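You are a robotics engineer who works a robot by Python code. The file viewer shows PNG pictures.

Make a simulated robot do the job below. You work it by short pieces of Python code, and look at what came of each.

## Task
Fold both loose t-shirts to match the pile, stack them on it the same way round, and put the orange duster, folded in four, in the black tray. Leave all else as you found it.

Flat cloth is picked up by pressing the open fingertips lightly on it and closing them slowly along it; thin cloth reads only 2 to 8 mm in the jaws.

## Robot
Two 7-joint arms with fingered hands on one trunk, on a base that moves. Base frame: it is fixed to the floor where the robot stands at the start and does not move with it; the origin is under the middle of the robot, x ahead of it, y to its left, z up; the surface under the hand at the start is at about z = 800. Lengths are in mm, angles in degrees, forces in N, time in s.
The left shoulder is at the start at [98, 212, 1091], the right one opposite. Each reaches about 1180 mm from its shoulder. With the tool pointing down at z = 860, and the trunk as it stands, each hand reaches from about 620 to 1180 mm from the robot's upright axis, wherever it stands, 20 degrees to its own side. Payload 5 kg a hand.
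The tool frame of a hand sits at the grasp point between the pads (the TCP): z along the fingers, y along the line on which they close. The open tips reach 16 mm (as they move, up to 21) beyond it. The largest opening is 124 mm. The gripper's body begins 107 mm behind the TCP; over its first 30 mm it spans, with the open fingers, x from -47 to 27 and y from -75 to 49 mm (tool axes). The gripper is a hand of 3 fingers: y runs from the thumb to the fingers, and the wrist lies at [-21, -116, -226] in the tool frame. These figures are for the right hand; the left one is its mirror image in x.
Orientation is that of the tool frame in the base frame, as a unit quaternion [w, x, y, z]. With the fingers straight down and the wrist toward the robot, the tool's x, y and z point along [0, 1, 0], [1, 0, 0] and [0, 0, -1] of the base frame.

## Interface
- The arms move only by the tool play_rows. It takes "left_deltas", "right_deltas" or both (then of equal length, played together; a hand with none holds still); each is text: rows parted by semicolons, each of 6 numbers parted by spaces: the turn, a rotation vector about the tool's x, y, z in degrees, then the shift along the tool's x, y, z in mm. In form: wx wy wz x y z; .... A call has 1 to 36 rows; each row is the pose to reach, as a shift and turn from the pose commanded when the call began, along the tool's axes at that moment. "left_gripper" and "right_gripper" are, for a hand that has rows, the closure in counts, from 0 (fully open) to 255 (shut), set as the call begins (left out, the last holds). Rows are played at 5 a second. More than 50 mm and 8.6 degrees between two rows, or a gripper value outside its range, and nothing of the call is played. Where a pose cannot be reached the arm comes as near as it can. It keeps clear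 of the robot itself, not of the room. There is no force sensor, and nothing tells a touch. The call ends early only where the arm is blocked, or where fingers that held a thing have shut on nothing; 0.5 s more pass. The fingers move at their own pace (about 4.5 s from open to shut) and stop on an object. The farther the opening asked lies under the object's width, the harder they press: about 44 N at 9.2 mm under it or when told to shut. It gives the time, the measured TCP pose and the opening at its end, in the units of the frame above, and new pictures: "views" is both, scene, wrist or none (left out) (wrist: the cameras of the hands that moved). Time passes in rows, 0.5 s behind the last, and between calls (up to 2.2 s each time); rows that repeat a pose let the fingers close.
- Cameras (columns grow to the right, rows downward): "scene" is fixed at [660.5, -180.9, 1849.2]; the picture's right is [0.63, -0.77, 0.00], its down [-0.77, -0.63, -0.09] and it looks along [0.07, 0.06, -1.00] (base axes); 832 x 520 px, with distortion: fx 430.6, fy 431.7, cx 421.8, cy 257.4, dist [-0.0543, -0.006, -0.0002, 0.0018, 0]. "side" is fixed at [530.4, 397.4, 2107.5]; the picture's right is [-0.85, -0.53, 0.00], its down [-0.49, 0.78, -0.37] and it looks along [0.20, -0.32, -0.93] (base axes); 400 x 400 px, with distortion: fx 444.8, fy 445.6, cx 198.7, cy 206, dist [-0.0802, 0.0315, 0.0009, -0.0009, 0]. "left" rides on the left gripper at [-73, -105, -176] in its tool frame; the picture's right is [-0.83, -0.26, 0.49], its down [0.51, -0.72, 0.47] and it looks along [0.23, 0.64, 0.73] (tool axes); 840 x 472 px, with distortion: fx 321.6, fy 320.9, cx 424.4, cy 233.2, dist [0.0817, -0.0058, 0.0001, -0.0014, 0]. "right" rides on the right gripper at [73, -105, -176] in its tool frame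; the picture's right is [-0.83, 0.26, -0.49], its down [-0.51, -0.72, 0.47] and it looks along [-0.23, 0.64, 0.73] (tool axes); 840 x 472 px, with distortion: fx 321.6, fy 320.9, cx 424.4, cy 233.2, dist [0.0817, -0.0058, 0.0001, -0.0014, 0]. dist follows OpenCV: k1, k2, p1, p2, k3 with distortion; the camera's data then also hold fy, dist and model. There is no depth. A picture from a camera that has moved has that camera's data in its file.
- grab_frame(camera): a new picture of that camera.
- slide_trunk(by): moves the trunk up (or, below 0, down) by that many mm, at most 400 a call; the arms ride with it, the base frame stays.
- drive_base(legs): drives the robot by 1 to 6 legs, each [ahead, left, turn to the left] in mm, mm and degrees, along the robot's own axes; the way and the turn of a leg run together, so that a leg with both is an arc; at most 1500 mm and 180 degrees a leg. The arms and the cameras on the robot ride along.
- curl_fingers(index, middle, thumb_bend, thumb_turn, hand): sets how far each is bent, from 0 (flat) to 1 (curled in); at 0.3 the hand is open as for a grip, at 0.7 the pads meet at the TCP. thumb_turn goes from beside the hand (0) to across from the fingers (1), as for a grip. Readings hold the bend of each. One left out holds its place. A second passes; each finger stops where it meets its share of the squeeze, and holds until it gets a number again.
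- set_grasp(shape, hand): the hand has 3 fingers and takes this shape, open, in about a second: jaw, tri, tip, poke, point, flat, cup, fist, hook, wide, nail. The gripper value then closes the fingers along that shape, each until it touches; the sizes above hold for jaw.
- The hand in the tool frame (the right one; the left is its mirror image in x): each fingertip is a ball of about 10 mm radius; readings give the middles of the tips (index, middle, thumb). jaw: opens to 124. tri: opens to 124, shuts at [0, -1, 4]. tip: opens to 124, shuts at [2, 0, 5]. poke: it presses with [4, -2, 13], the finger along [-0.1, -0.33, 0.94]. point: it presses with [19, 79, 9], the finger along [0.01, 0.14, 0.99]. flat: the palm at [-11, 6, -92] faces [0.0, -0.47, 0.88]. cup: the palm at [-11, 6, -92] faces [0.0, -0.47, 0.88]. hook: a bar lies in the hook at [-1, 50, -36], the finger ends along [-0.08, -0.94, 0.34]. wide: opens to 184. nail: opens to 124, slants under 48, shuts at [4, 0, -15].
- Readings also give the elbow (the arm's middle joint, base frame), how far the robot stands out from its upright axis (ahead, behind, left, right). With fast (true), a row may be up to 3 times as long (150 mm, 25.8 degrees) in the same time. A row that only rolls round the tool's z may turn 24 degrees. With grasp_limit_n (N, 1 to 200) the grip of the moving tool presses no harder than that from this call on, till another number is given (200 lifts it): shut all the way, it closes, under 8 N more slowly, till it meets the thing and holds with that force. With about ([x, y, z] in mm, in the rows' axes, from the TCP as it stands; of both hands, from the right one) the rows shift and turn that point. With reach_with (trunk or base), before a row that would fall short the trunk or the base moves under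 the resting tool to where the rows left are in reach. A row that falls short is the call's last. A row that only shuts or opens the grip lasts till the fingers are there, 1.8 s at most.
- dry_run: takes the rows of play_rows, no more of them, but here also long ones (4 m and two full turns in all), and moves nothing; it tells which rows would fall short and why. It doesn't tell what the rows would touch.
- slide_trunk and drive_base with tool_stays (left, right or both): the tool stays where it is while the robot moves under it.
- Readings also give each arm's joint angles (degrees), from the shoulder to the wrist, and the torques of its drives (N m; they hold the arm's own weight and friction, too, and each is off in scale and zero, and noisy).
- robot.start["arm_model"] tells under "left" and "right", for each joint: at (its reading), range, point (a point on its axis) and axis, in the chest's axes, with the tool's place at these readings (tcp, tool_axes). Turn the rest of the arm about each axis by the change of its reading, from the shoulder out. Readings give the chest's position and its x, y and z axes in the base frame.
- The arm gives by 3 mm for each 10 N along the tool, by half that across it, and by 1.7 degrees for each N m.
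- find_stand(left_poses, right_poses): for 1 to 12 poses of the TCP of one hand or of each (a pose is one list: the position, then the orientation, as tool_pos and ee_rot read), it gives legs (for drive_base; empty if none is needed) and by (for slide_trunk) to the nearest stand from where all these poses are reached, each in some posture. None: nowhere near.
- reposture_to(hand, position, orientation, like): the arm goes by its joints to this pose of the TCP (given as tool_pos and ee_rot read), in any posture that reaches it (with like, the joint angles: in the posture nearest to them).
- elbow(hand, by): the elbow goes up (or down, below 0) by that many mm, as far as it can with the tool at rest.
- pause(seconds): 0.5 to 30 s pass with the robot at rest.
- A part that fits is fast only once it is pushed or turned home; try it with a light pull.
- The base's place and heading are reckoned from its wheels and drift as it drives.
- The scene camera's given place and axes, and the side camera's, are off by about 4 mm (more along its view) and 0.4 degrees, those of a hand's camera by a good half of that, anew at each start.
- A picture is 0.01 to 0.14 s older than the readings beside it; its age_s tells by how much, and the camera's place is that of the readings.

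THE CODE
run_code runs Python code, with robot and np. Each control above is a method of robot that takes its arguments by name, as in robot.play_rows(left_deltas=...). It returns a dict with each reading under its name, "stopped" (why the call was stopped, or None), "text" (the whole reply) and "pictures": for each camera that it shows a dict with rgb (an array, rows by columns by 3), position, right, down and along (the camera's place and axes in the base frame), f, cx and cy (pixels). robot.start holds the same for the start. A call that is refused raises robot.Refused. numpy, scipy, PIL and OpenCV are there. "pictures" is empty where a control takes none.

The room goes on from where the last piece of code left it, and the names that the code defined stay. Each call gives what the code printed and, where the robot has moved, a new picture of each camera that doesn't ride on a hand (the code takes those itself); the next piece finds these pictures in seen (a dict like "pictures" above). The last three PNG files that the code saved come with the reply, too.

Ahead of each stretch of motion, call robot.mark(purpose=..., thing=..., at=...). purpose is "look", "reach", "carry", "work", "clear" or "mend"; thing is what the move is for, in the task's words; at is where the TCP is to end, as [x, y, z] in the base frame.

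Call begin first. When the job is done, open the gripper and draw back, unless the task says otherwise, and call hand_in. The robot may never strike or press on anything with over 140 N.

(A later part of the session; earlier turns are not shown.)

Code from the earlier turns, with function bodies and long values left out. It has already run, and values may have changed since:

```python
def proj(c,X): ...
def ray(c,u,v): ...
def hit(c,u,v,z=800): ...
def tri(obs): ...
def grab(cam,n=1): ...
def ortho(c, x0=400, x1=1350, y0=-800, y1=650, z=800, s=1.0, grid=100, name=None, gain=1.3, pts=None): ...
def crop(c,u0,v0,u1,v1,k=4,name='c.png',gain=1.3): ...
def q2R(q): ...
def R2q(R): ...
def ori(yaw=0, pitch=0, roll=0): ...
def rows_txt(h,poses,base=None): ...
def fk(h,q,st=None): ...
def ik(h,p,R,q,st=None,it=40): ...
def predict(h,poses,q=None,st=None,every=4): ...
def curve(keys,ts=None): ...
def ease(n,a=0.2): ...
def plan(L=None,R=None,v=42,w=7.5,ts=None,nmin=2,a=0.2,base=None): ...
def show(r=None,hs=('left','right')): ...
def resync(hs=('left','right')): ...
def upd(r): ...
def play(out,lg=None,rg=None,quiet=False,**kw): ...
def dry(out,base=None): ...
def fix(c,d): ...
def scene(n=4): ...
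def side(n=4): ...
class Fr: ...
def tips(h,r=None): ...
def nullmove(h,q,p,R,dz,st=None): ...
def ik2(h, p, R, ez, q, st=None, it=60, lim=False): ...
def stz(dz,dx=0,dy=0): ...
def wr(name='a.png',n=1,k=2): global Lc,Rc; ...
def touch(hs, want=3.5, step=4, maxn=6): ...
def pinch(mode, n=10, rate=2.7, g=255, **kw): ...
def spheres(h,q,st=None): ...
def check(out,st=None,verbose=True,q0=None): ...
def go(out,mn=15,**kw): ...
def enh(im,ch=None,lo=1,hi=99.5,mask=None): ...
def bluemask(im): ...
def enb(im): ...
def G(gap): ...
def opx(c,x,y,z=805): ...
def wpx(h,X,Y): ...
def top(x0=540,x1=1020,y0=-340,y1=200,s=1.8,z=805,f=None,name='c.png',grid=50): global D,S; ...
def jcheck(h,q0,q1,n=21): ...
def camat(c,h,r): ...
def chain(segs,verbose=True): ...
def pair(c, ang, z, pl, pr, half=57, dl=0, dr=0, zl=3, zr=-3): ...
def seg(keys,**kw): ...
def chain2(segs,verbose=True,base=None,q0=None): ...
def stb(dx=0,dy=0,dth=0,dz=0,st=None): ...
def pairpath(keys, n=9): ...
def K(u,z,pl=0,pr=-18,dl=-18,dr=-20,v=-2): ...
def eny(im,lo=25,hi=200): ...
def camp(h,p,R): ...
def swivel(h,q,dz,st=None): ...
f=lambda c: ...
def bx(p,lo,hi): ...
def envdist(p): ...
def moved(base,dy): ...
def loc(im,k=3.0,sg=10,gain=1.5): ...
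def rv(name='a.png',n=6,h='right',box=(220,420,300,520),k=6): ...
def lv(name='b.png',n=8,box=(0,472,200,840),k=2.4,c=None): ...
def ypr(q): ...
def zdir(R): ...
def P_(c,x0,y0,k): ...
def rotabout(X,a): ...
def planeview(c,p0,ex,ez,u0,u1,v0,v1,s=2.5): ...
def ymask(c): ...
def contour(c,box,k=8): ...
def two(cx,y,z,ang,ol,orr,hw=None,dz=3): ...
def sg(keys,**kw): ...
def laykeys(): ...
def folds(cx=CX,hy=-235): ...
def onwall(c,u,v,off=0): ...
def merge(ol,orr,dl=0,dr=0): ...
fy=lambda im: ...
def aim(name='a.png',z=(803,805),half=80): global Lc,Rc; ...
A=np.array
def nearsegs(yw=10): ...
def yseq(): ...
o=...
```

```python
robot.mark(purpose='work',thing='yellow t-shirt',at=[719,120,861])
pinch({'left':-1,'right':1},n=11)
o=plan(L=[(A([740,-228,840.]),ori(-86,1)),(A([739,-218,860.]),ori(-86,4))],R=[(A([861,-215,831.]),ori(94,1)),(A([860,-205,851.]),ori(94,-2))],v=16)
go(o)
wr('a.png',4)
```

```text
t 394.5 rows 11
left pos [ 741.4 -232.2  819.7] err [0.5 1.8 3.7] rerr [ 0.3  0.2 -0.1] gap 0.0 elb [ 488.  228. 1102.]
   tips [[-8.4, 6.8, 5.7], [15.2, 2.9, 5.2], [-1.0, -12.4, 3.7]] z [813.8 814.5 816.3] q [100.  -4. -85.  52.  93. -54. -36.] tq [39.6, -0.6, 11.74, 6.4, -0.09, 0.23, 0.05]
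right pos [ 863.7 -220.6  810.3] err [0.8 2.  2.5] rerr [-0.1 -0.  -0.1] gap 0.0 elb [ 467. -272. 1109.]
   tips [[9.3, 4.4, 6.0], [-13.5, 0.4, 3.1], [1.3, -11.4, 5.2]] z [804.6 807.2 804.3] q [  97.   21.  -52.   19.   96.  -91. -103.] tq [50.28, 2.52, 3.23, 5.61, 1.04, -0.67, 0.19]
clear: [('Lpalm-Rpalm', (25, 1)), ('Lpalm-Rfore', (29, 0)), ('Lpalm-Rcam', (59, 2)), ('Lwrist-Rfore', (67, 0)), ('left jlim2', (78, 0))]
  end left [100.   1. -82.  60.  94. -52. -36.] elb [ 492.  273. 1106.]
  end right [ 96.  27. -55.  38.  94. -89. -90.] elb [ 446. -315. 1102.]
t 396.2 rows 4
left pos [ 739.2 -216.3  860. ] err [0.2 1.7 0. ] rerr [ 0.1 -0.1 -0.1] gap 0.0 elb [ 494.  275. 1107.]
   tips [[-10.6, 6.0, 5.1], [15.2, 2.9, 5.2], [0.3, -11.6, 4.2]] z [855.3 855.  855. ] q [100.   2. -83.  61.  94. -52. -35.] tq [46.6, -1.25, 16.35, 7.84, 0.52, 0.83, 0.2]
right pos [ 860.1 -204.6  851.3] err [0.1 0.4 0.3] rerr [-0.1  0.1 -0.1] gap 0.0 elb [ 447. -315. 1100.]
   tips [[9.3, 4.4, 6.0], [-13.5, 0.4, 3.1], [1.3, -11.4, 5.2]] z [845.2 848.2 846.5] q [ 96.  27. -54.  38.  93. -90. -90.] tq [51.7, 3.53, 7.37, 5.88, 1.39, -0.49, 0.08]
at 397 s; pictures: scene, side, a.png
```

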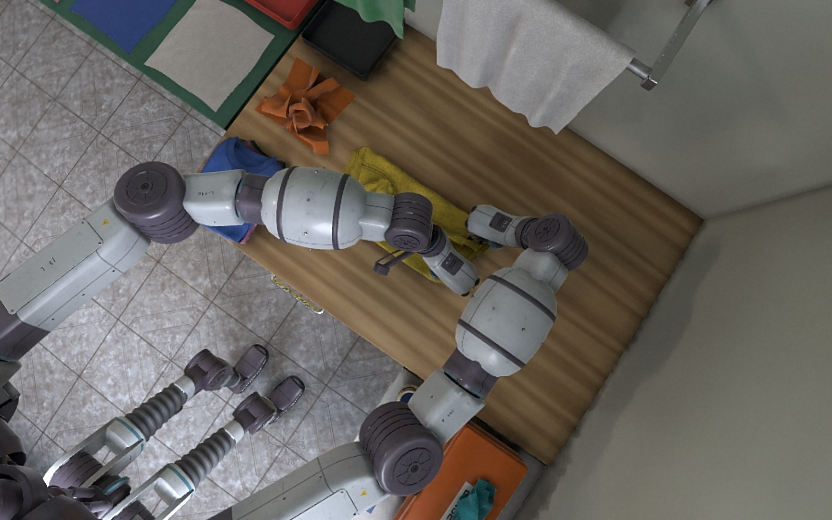

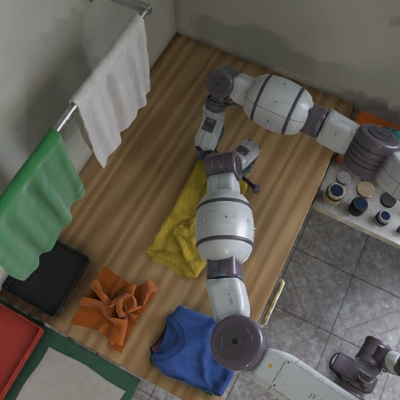

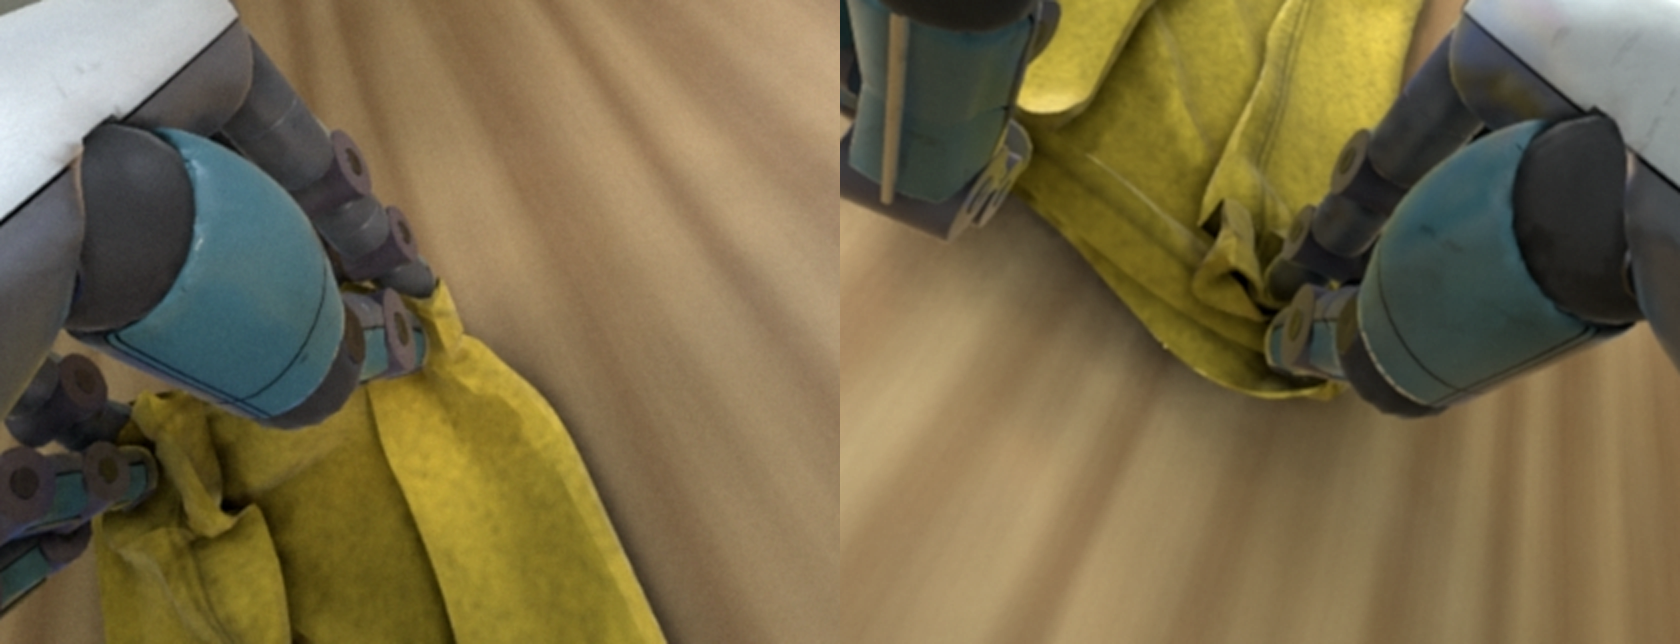

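```python
c=rv('a.png',8,box=(130,400,200,560),k=4)
c=rv('b.png',8,h='left',box=(230,472,280,680),k=4)
```

```text
at 397 s; pictures: a.png, b.png
```

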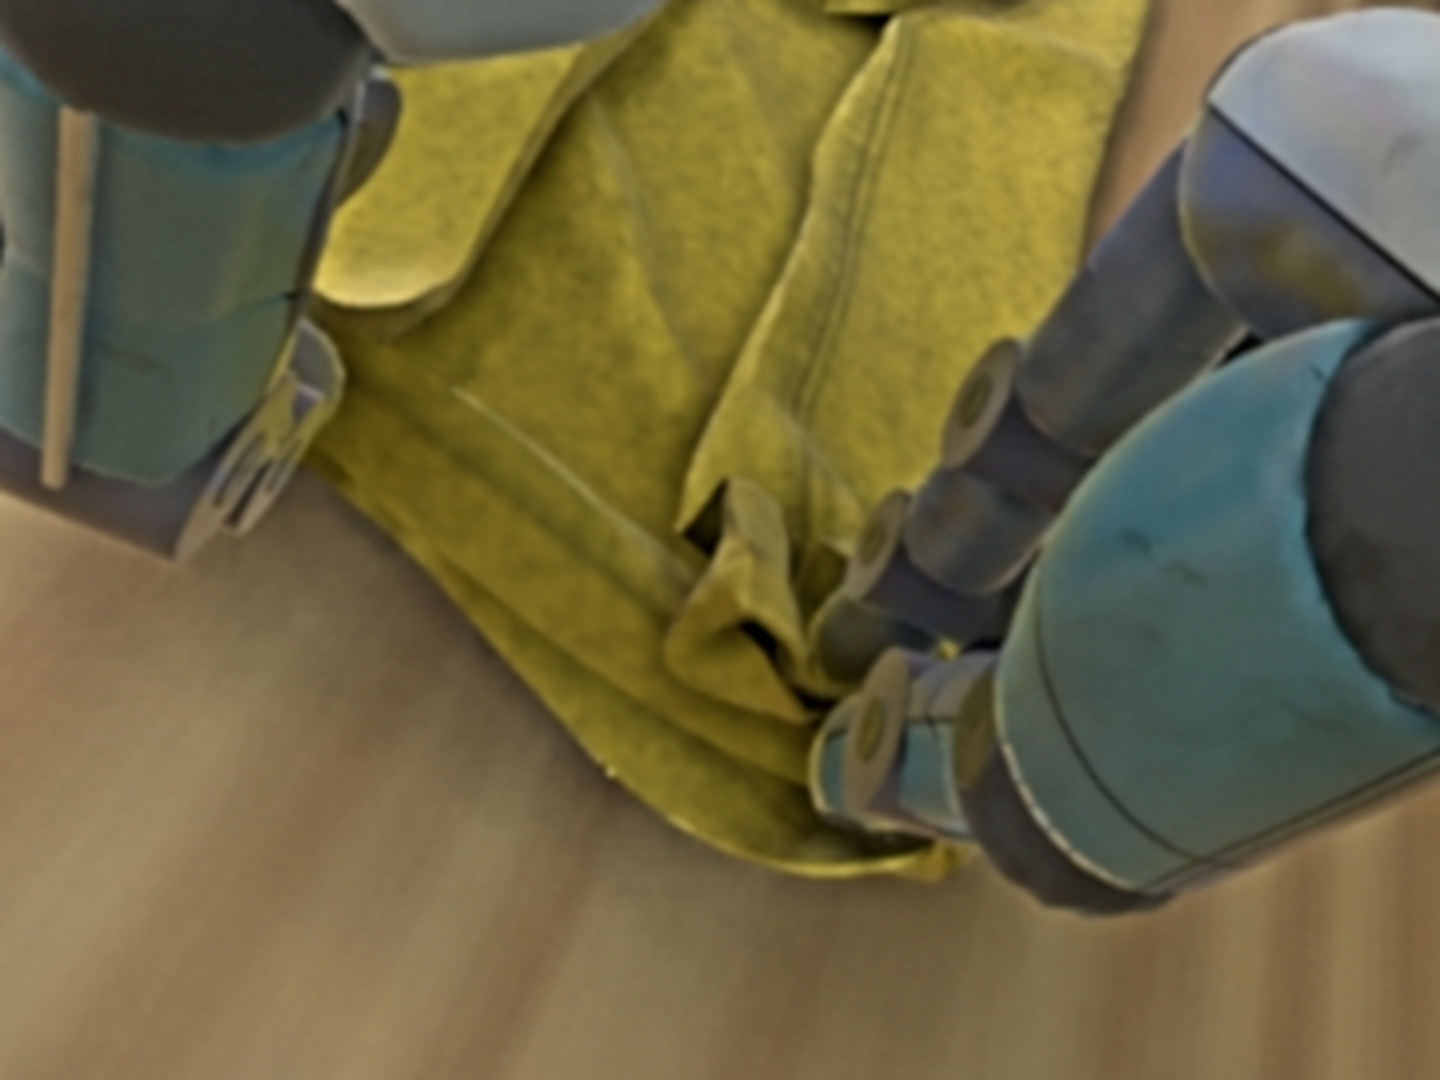

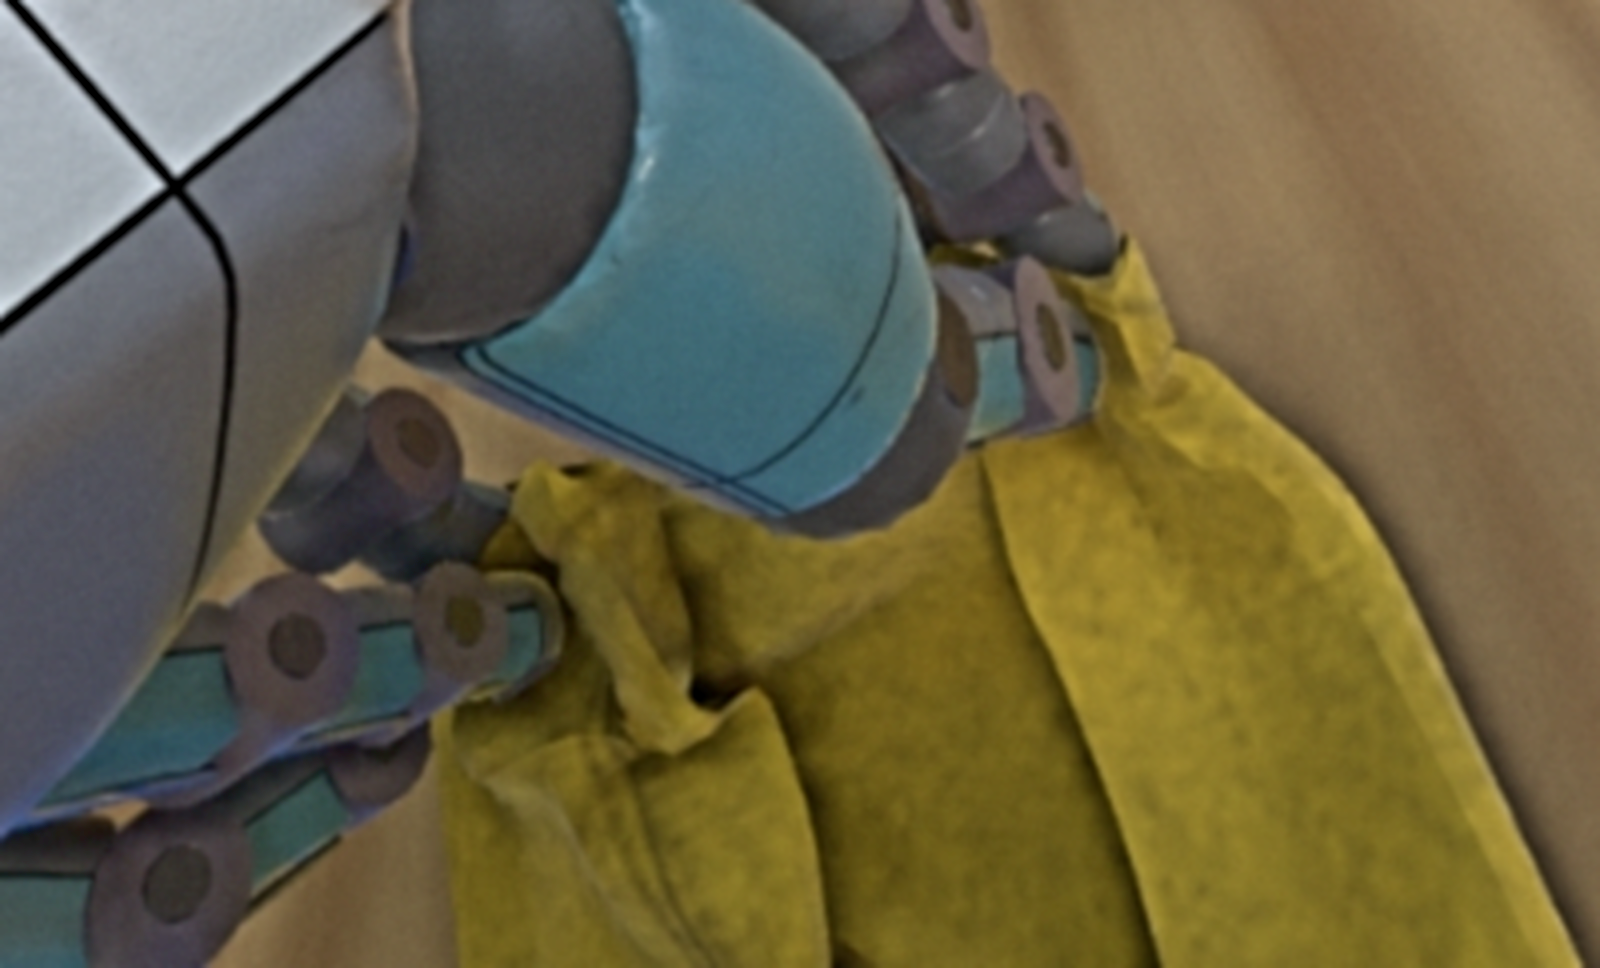

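```python
o=plan(L=[(A([733,-110,932.]),ori(-86,11)),(A([724,45,926.]),ori(-86,20)),(A([719,118,861.]),ori(-86,30))],
       R=[(A([854,-98,923.]),ori(94,-12)),(A([845,55,916.]),ori(94,-24)),(A([840,127,850.]),ori(94,-33))],v=32)
go(o)
top(600,960,-200,260,s=2,name='t5.png',z=815); wr('a.png',3)
```

```text
clear: [('Lpalm-Rpalm', (23, 15)), ('Lpalm-Rfore', (35, 0)), ('Lpalm-Rcam', (46, 11)), ('left palm-pile', (52, 15)), ('left fore-pile', (56, 15))]
  end left [ 79.  39. -60.  84. 121. -53. -71.] elb [ 355.  575. 1014.]
  end right [101.   1. -73.  42.  71. -87. -55.] elb [ 495.  -97. 1123.]
t 401.4 rows 16
left pos [719.7 118.7 861.5] err [0.7 0.7 0.5] rerr [ 0.1  0.  -0.1] gap 0.0 elb [ 355.  574. 1013.]
   tips [[-10.6, 6.0, 5.1], [15.2, 2.9, 5.2], [0.3, -11.6, 4.2]] z [860.1 858.4 852.1] q [ 78.  39. -59.  84. 121. -53. -70.] tq [37.48, 11.84, 16.95, 10.18, 1.36, 0.41, 0.26]
right pos [840.9 127.9 850.2] err [0.9 0.9 0.2] rerr [-0.2 -0.1 -0. ] gap 0.0 elb [ 495.  -96. 1124.]
   tips [[8.8, 6.5, 6.3], [-13.5, 0.4, 3.1], [1.4, -12.3, 4.5]] z [841.4 847.4 853.1] q [101.   0. -73.  42.  71. -86. -56.] tq [53.86, -4.21, 8.51, 3.65, 0.42, -0.23, 0.05]
at 407 s; pictures: scene, side, t5.png, a.png
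```

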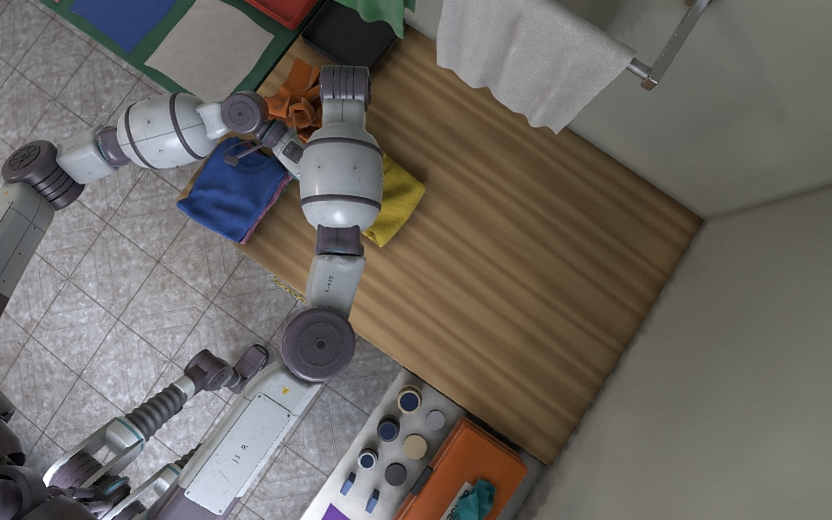

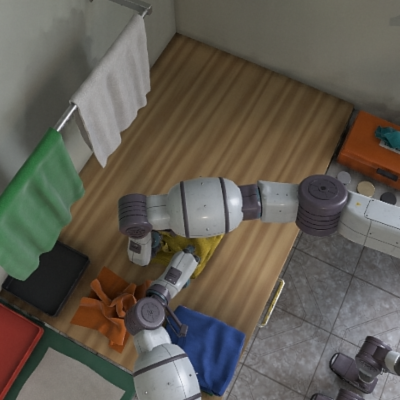

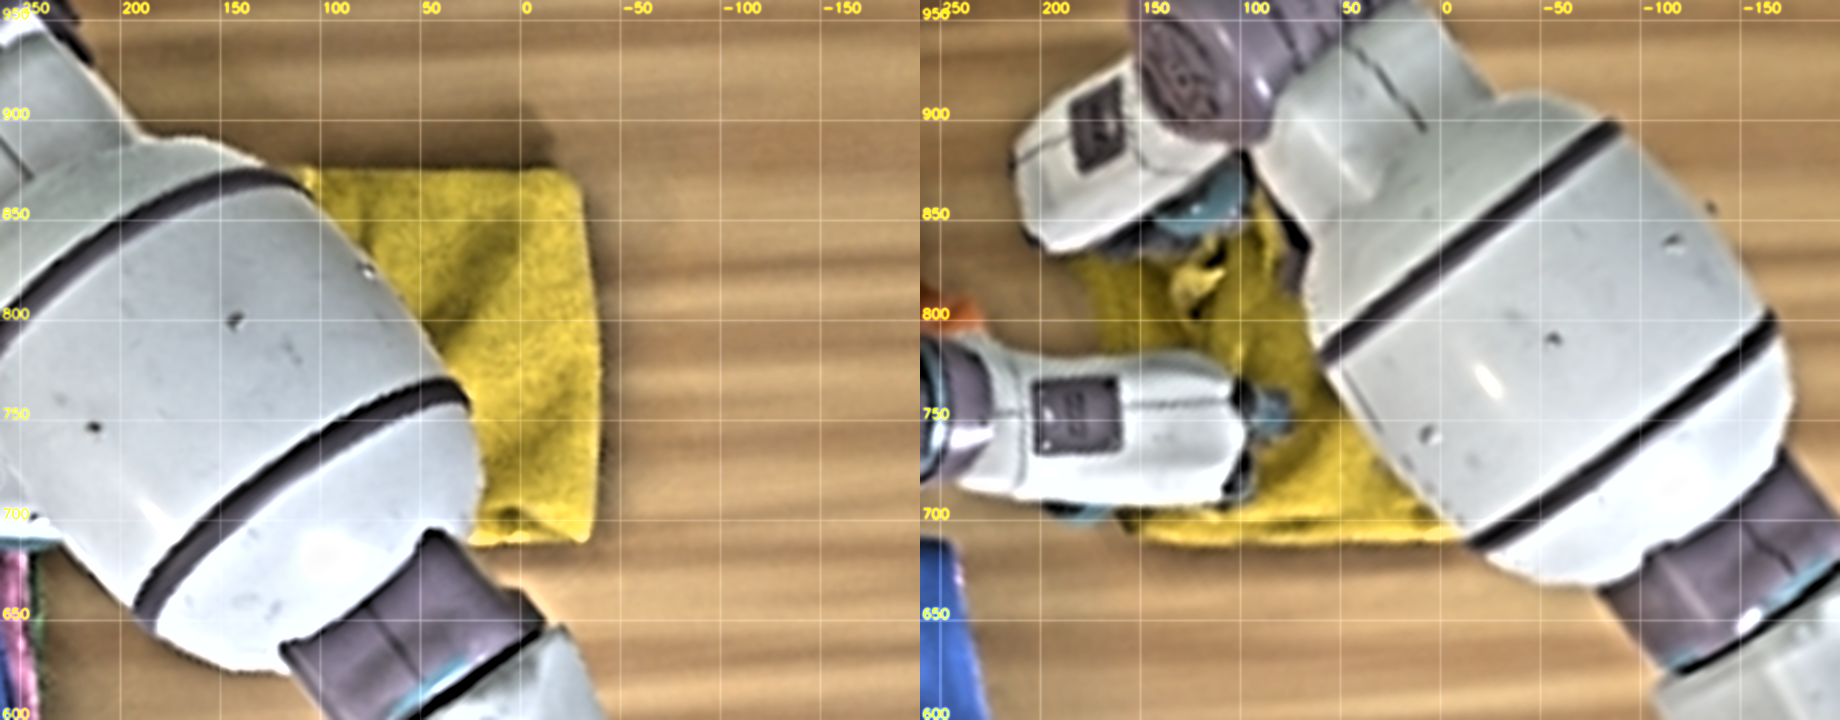

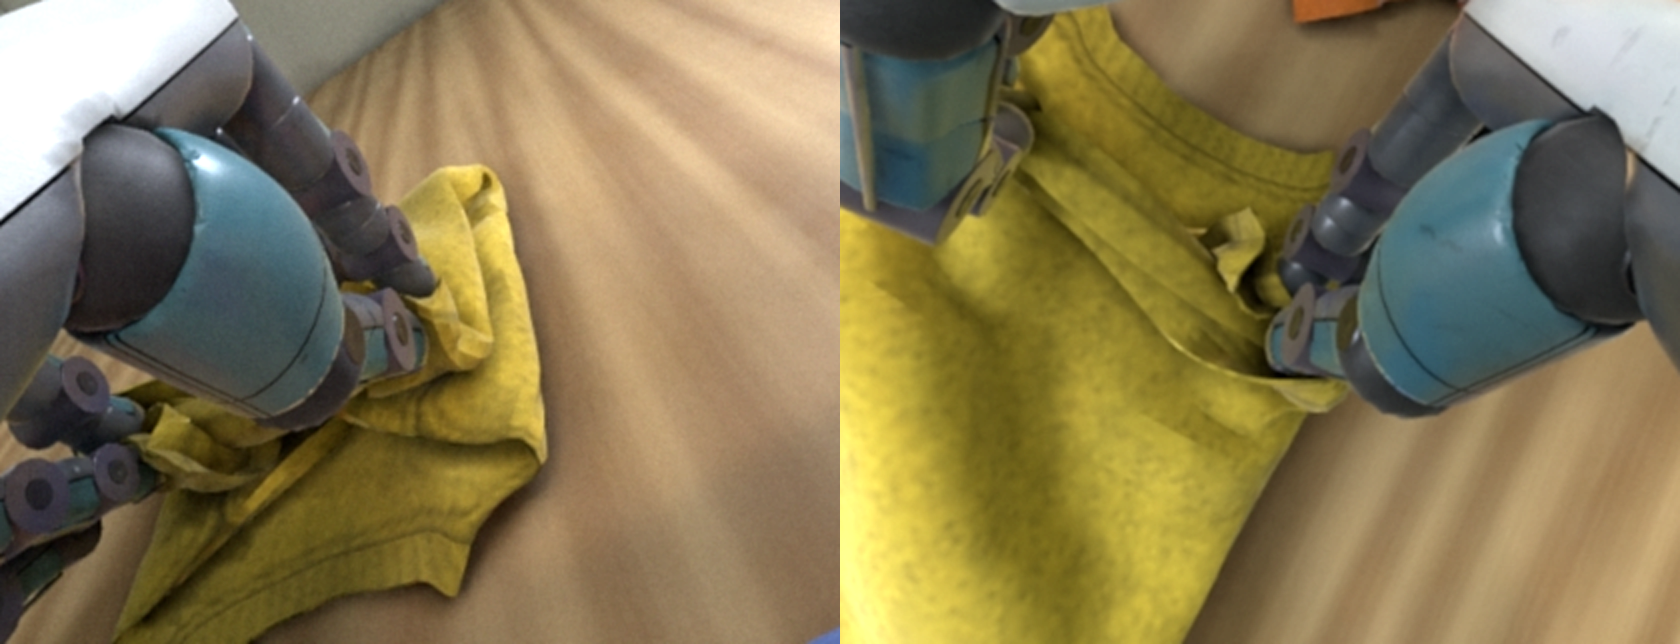

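View /workdir/runs/start0/t5.png

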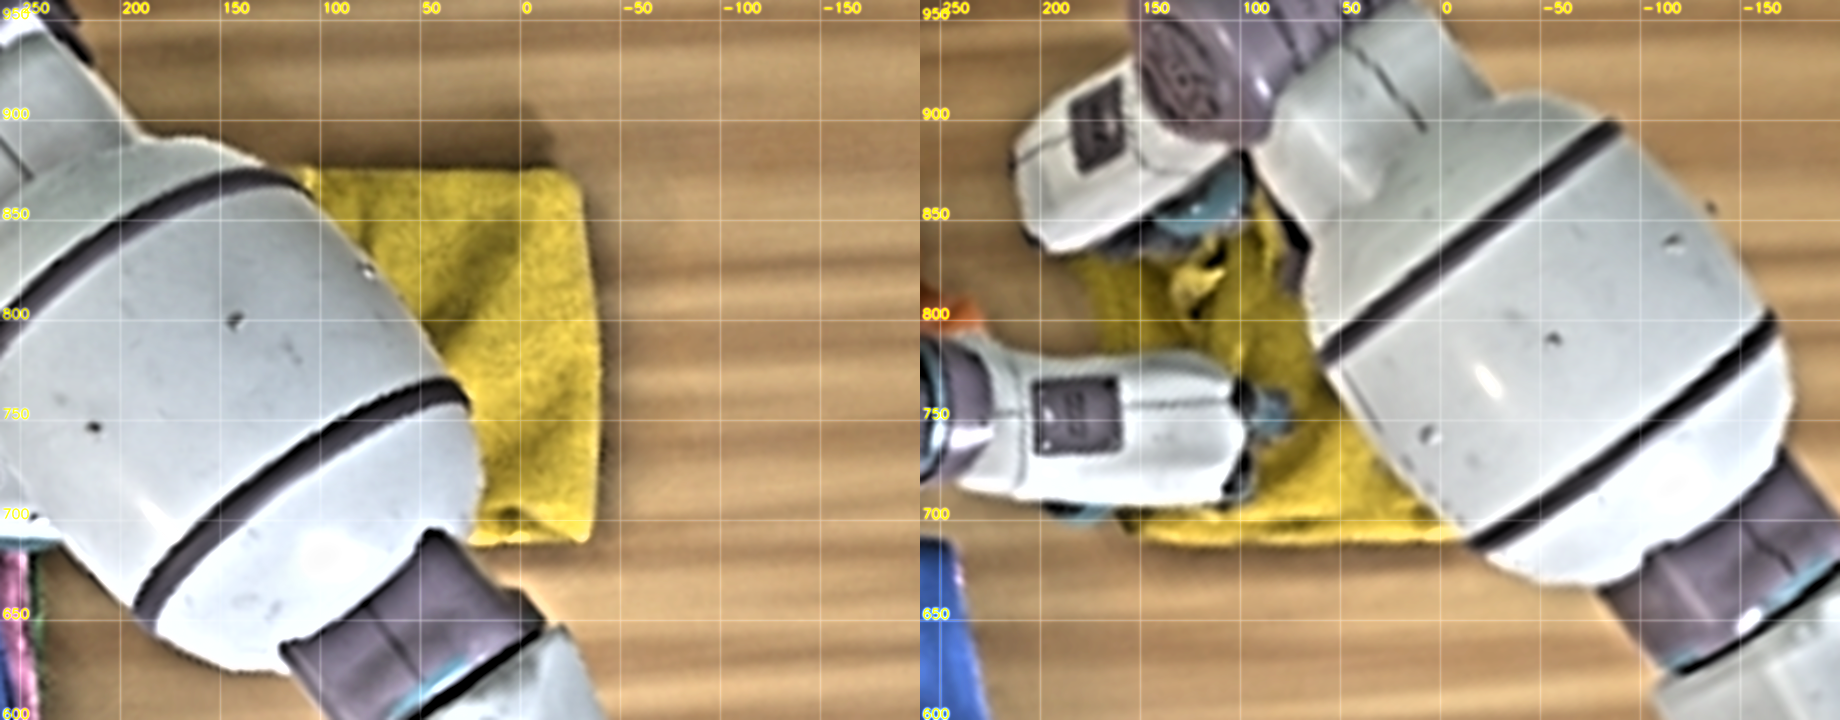

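```python
robot.mark(purpose='clear',thing='yellow t-shirt',at=[715,172,885])
Ls=[(717,117,857),(714,116,854),(713,117,852),(712,120,851),(712,126,850),(712,135,849),(711,146,848),(711,158,848),(710,169,851),(711,177,860),(714,180,873),(720,178,886)]
Rs=[(838,125,847),(835,124,844),(834,125,842),(833,128,841),(833,134,840),(833,143,839),(832,154,838),(832,166,838),(831,177,841),(832,184,850),(834,184,863),(838,178,876)]
pl=[29,27,24,20,16,13,11,10,10,10,10,10]
o={'left':[(A(p,float),ori(-86,q)) for p,q in zip(Ls,pl)],'right':[(A(p,float),ori(94,-q-2)) for p,q in zip(Rs,pl)]}
go(o,lg=G(30),rg=G(30))
top(600,960,-200,260,s=2,name='t6.png',z=815); wr('a.png',3)
```

```text
clear: [('Lpalm-Rpalm', (23, 11)), ('left palm-pile', (51, 0)), ('Lpalm-Rcam', (51, 0)), ('left fore-pile', (56, 0)), ('left cam-pile', (67, 0))]
  end left [ 91.  43. -69.  88. 108. -60. -54.] elb [ 377.  599. 1090.]
  end right [ 98.   4. -63.  46.  80. -81. -58.] elb [ 491. -125. 1106.]
t 409.8 rows 12
left pos [719.3 178.5 886.4] err [-0.7  0.5  0.4] rerr [ 0.1  0.1 -0.1] gap 31.8 elb [ 376.  600. 1089.]
   tips [[-9.3, 25.3, 4.9], [14.9, 24.7, 4.7], [-0.6, -25.6, 2.9]] z [885.9 886.  879.2] q [ 91.  43. -69.  88. 107. -60. -54.] tq [39.25, 10.12, 18.49, 7.62, 0.88, 0.73, 0.21]
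right pos [839.1 178.9 875.8] err [ 1.1  0.9 -0.2] rerr [-0.1  0.1 -0. ] gap 29.0 elb [ 491. -122. 1107.]
   tips [[8.1, 24.1, 5.5], [-16.4, 24.4, 5.0], [0.3, -26.5, 4.2]] z [865.4 865.8 877.2] q [ 99.   3. -63.  46.  81. -81. -59.] tq [53.07, -4.21, 9.05, 5.39, 0.97, -0.07, 0.08]
at 410 s; pictures: scene, side, t6.png, a.png
```

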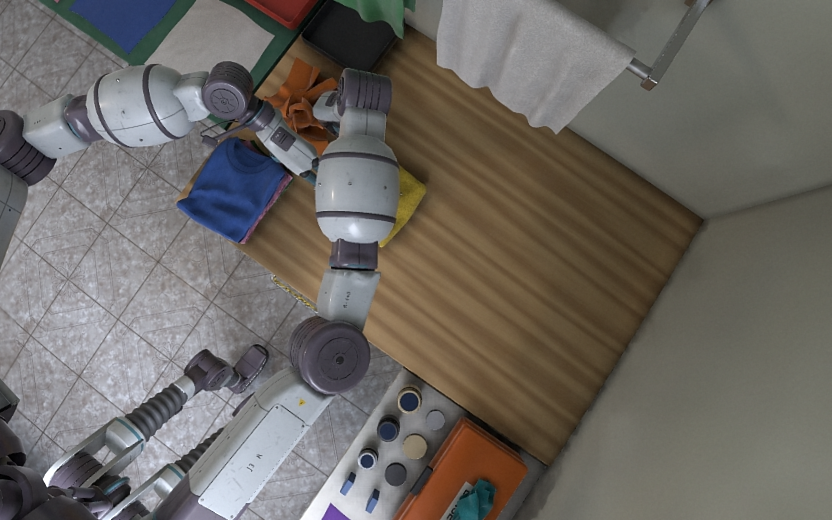

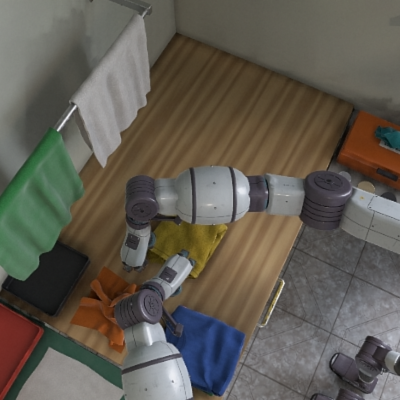

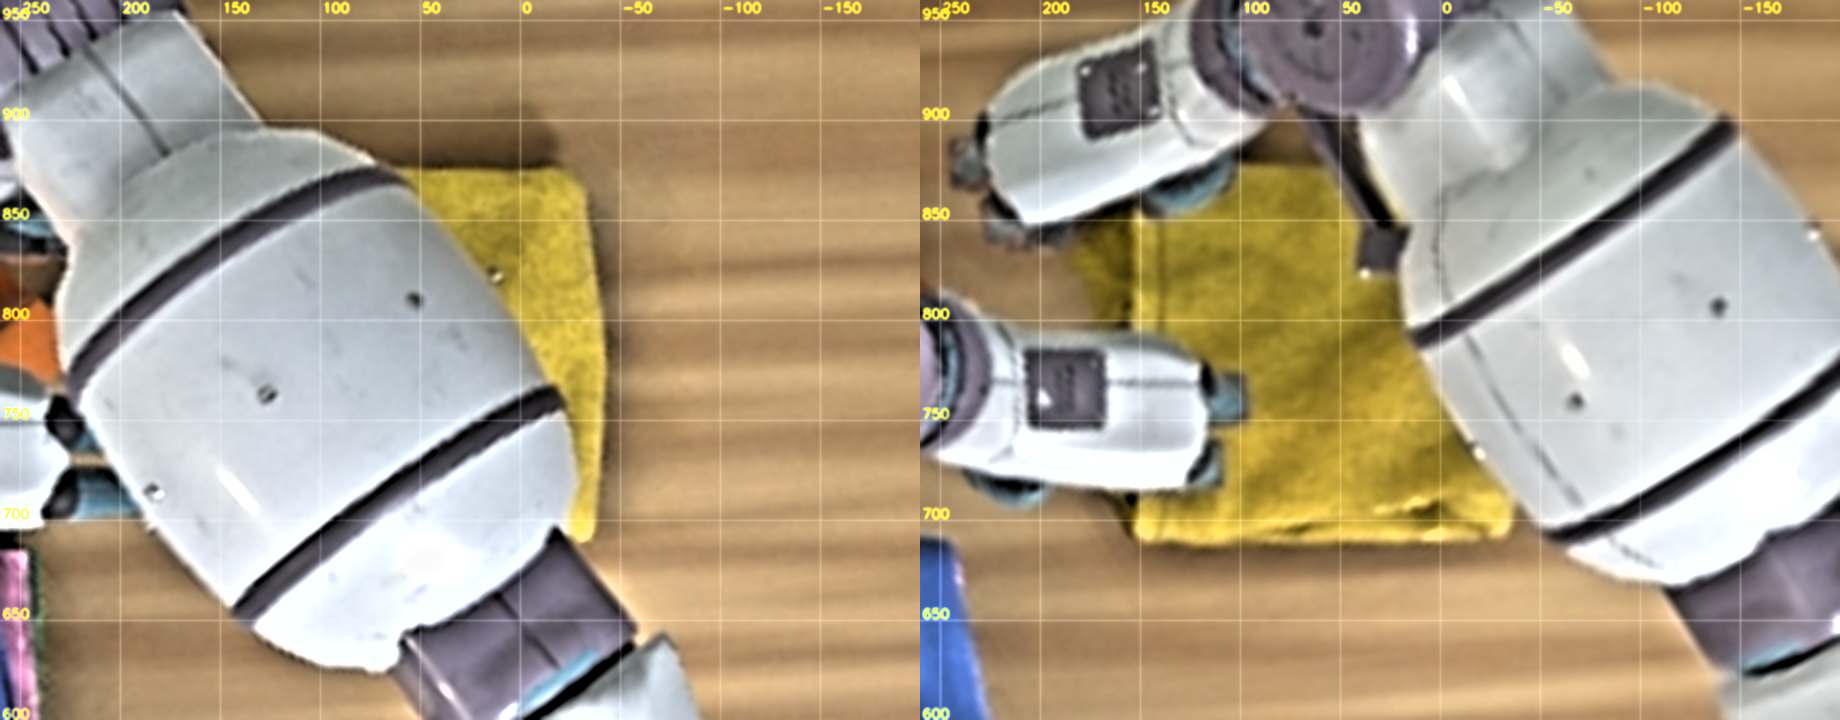

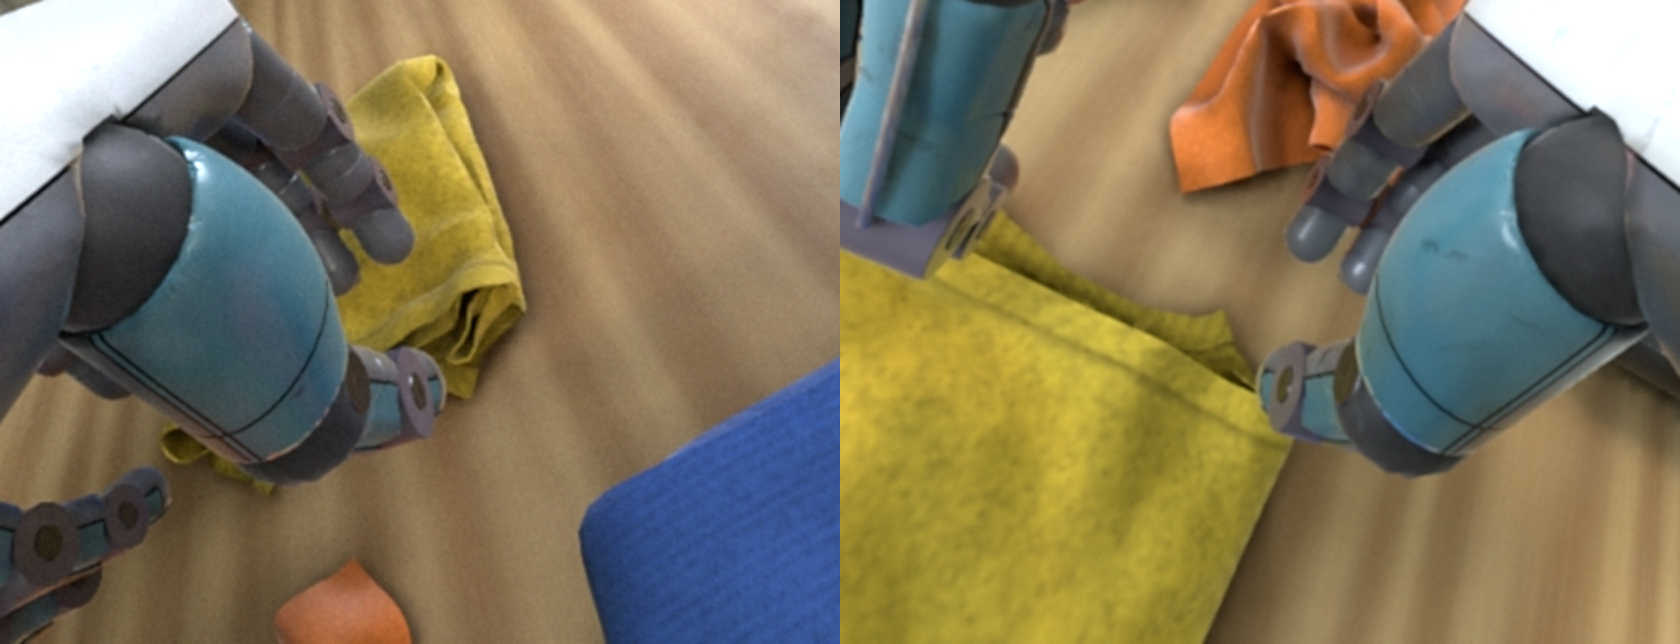

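```python
pl,pr=pair((782,-27),1.5,850,-12,12,half=58)
oR=plan(R=[(A([822,90,905.]),ori(93,-6)),(A([760,-10,905.]),ori(92,4)),(A([726,-33,878.]),ori(91.5,11)),pr],v=32)
oL=plan(L=[(A([765,178,915.]),ori(-87,6)),(A([830,110,915.]),ori(-88,-3)),(A([843,5,890.]),ori(-88.5,-10)),pl],v=32)
for dl in (2,3,4,5,6):
    o=merge(oL,oR,dl=dl); print(dl,len(o['left']),check(o))
```

```text
clear: [('Lpalm-Rpalm', (20, 15)), ('right elbow-toolbox', (42, 15)), ('right elbow-shelf', (54, 11)), ('Lcam-Rpalm', (65, 15)), ('right elbow-teal', (67, 10))]
  end left [104.   5. -82.  45.  95. -70. -52.] elb [ 503.  301. 1138.]
  end right [ 76.  35. -47.  81.  99. -75. -64.] elb [ 353. -380.  997.]
2 16 20
clear: [('Lpalm-Rpalm', (20, 16)), ('right elbow-toolbox', (42, 16)), ('right elbow-shelf', (54, 11)), ('Lcam-Rpalm', (65, 16)), ('right elbow-teal', (67, 10))]
  end left [104.   5. -82.  45.  95. -70. -52.] elb [ 503.  301. 1138.]
  end right [ 76.  35. -47.  81.  99. -75. -64.] elb [ 353. -380.  997.]
3 17 20
clear: [('Lpalm-Rpalm', (20, 17)), ('right elbow-toolbox', (42, 17)), ('right elbow-shelf', (54, 11)), ('Lcam-Rpalm', (65, 17)), ('right elbow-teal', (67, 10))]
  end left [104.   5. -82.  45.  95. -70. -52.] elb [ 503.  301. 1138.]
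  end right [ 76.  35. -47.  81.  99. -75. -64.] elb [ 353. -380.  997.]
4 18 20
clear: [('Lpalm-Rpalm', (20, 18)), ('right elbow-toolbox', (42, 18)), ('right elbow-shelf', (54, 11)), ('Lcam-Rpalm', (65, 18)), ('right elbow-teal', (67, 10))]
  end left [104.   5. -82.  45.  95. -70. -52.] elb [ 503.  301. 1138.]
  end right [ 76.  35. -47.  81.  99. -75. -64.] elb [ 353. -380.  997.]
5 19 20
clear: [('Lpalm-Rpalm', (20, 19)), ('right elbow-toolbox', (42, 19)), ('right elbow-shelf', (54, 11)), ('Lcam-Rpalm', (65, 19)), ('right elbow-teal', (67, 10))]
  end left [104.   5. -82.  45.  95. -70. -52.] elb [ 503.  301. 1138.]
  end right [ 76.  35. -47.  81.  99. -75. -64.] elb [ 353. -380.  997.]
6 20 20
at 410 s; pictures: none, as the robot has not moved
```

```python
robot.mark(purpose='reach',thing='yellow t-shirt',at=[840,-25,822])
o=merge(oL,oR,dl=3); go(o,lg=G(38),rg=G(38))
aim('a.png',z=(815,810)); top(600,960,-200,260,s=2,name='t7.png',z=815)
```

```text
clear: [('Lpalm-Rpalm', (20, 16)), ('right elbow-toolbox', (42, 16)), ('right elbow-shelf', (54, 11)), ('Lcam-Rpalm', (65, 16)), ('right elbow-teal', (67, 10))]
  end left [104.   5. -82.  45.  95. -70. -52.] elb [ 503.  301. 1138.]
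  end right [ 76.  35. -47.  81.  99. -75. -64.] elb [ 353. -380.  997.]
t 413.8 rows 17
left pos [839.9 -24.5 853.7] err [-0.1  1.   0.7] rerr [-0.1  0.  -0.2] gap 38.1 elb [ 502.  303. 1136.]
   tips [[-9.2, 28.8, 5.4], [15.5, 28.3, 4.9], [0.1, -30.7, 2.8]] z [842.5 843.1 857.3] q [104.   5. -81.  46.  94. -70. -52.] tq [48.99, 0.9, 13.61, 6.34, 0.76, 0.34, 0.09]
right pos [724.6 -27.5 847.4] err [0.6 1.  0.4] rerr [ 0.1 -0.3  0.1] gap 35.7 elb [ 353. -381.  998.]
   tips [[8.0, 28.3, 4.6], [-16.1, 28.0, 5.4], [-0.6, -29.7, 4.7]] z [848.7 848.  836.7] q [ 77.  35. -48.  81.  99. -75. -64.] tq [41.38, 6.46, 12.91, 6.45, 1.55, 0.44, 0.23]
at 414 s; pictures: scene, side, a.png, t7.png
```

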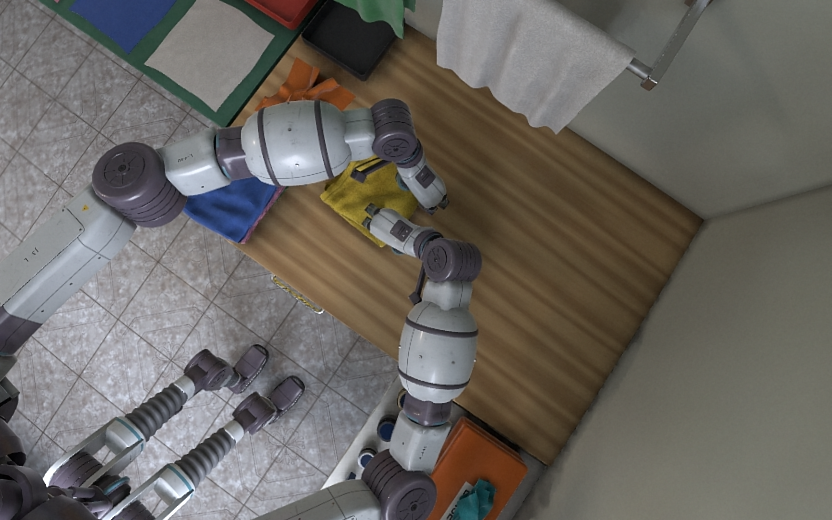

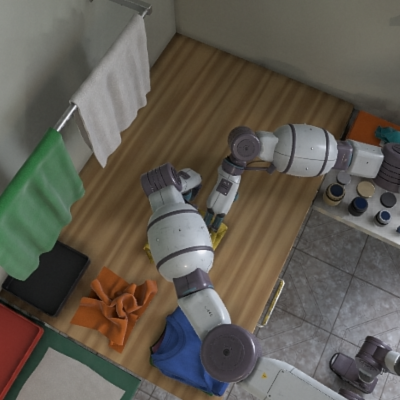

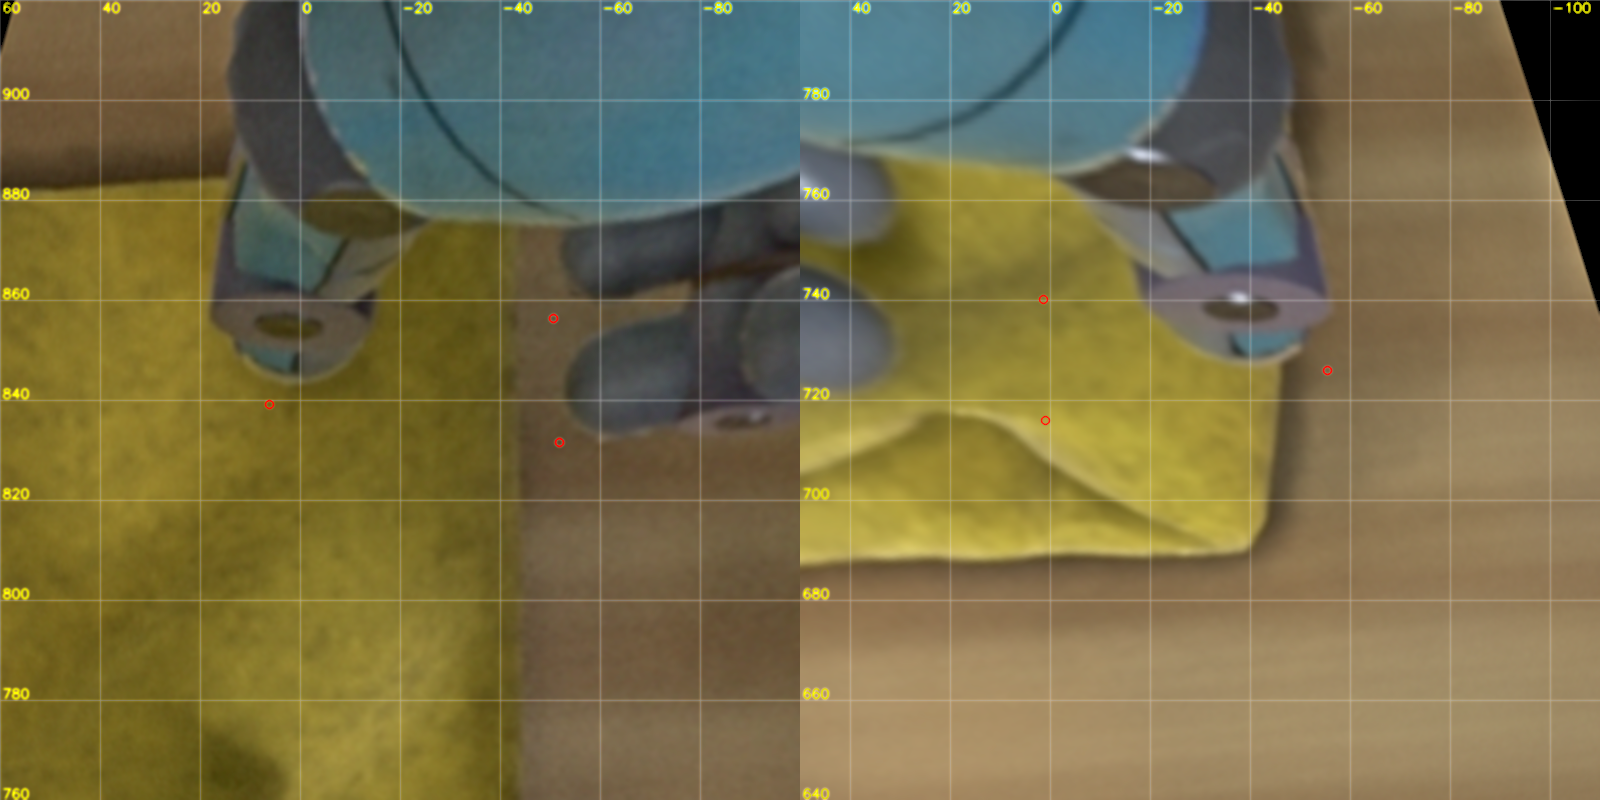

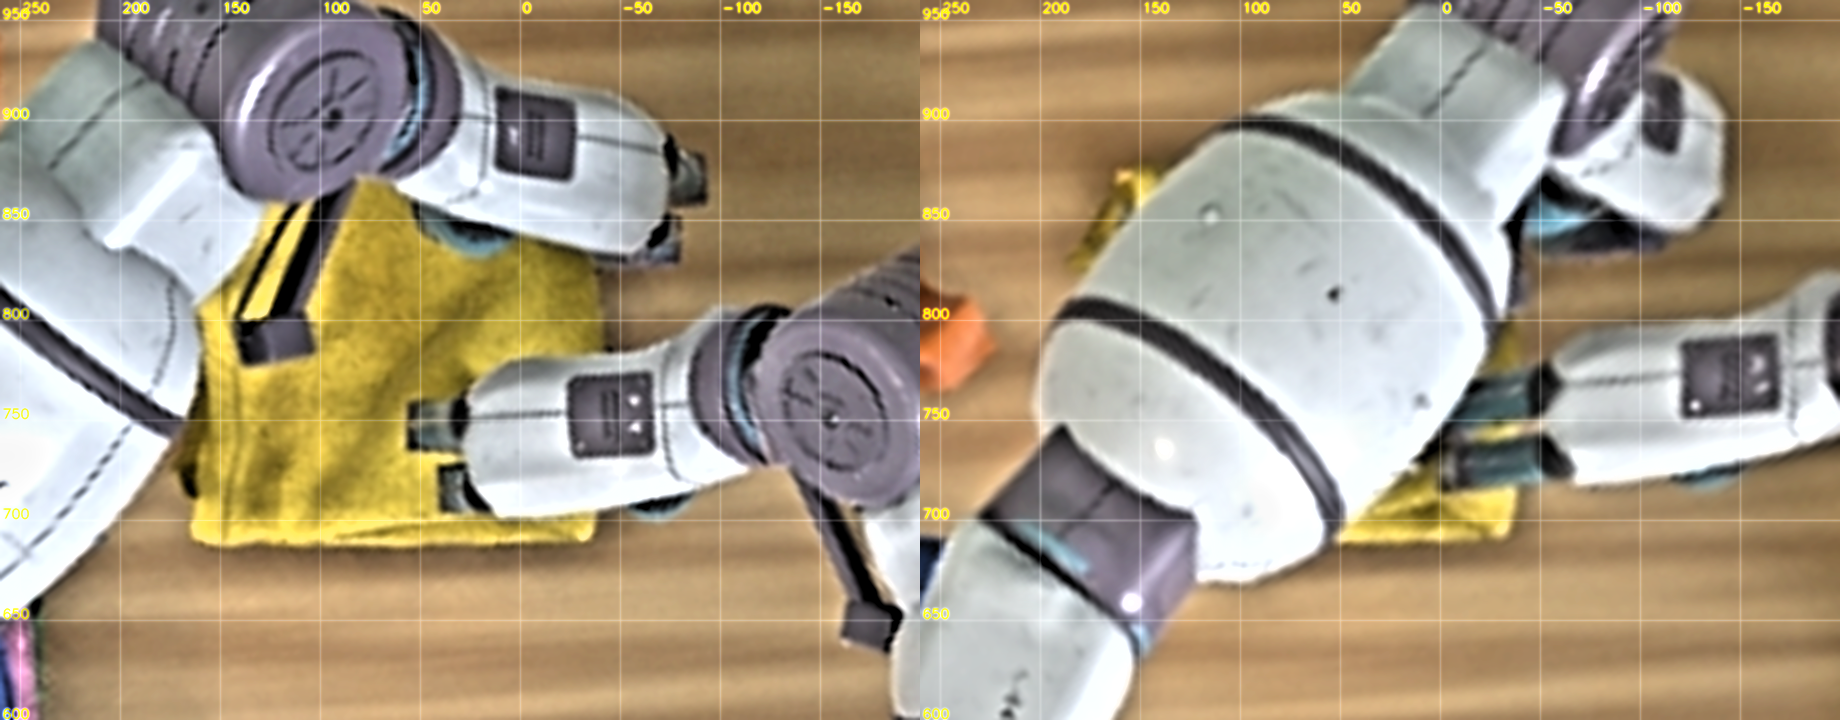

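```python
pl,pr=pair((784,-32.5),1.5,823,-12,12,half=58,zl=3,zr=-4)
o=plan(L=[(pl[0]+[0,0,14],pl[1]),pl],R=[(pr[0]+[0,0,14],pr[1]),pr],v=12)
go(o,quiet=True); show()
touch(['left','right'],want=3,step=3)
aim('a.png',z=(812,808))
```

```text
clear: [('Lpalm-Rpalm', (20, 0)), ('right elbow-toolbox', (37, 2)), ('right elbow-shelf', (47, 2)), ('Lcam-Rpalm', (65, 0)), ('right elbow-teal', (66, 2))]
  end left [102.   3. -81.  42.  94. -69. -54.] elb [ 499.  285. 1125.]
  end right [ 75.  35. -48.  78.  99. -74. -67.] elb [ 349. -377.  989.]
left pos [841.6 -30.4 825.6] err [-0.4  0.6 -0.4] rerr [-0.2  0.  -0.2] gap 38.1 elb [ 500.  288. 1127.]
   tips [[-9.2, 28.8, 5.4], [15.5, 28.3, 4.9], [0.1, -30.7, 2.8]] z [814.4 815.  829.1] q [102.   3. -82.  42.  95. -68. -54.] tq [49.15, 1.33, 13.34, 6.73, 0.52, 0.3, 0.04]
right pos [726.8 -33.2 819.4] err [0.8 0.8 0.4] rerr [ 0.1 -0.3  0.1] gap 35.7 elb [ 349. -376.  989.]
   tips [[8.0, 28.3, 4.6], [-16.1, 28.0, 5.4], [-0.6, -29.7, 4.7]] z [820.7 820.  808.7] q [ 75.  35. -48.  78.  98. -74. -67.] tq [41.43, 7.28, 11.76, 6.93, 1.41, 0.31, 0.24]
{'left': (823.3, np.float64(0.3)), 'right': (816.6, np.float64(0.6))}
{'left': (823.2, np.float64(3.2)), 'right': (815.9, np.float64(2.9))}
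at 416 s; pictures: scene, side, a.png
```

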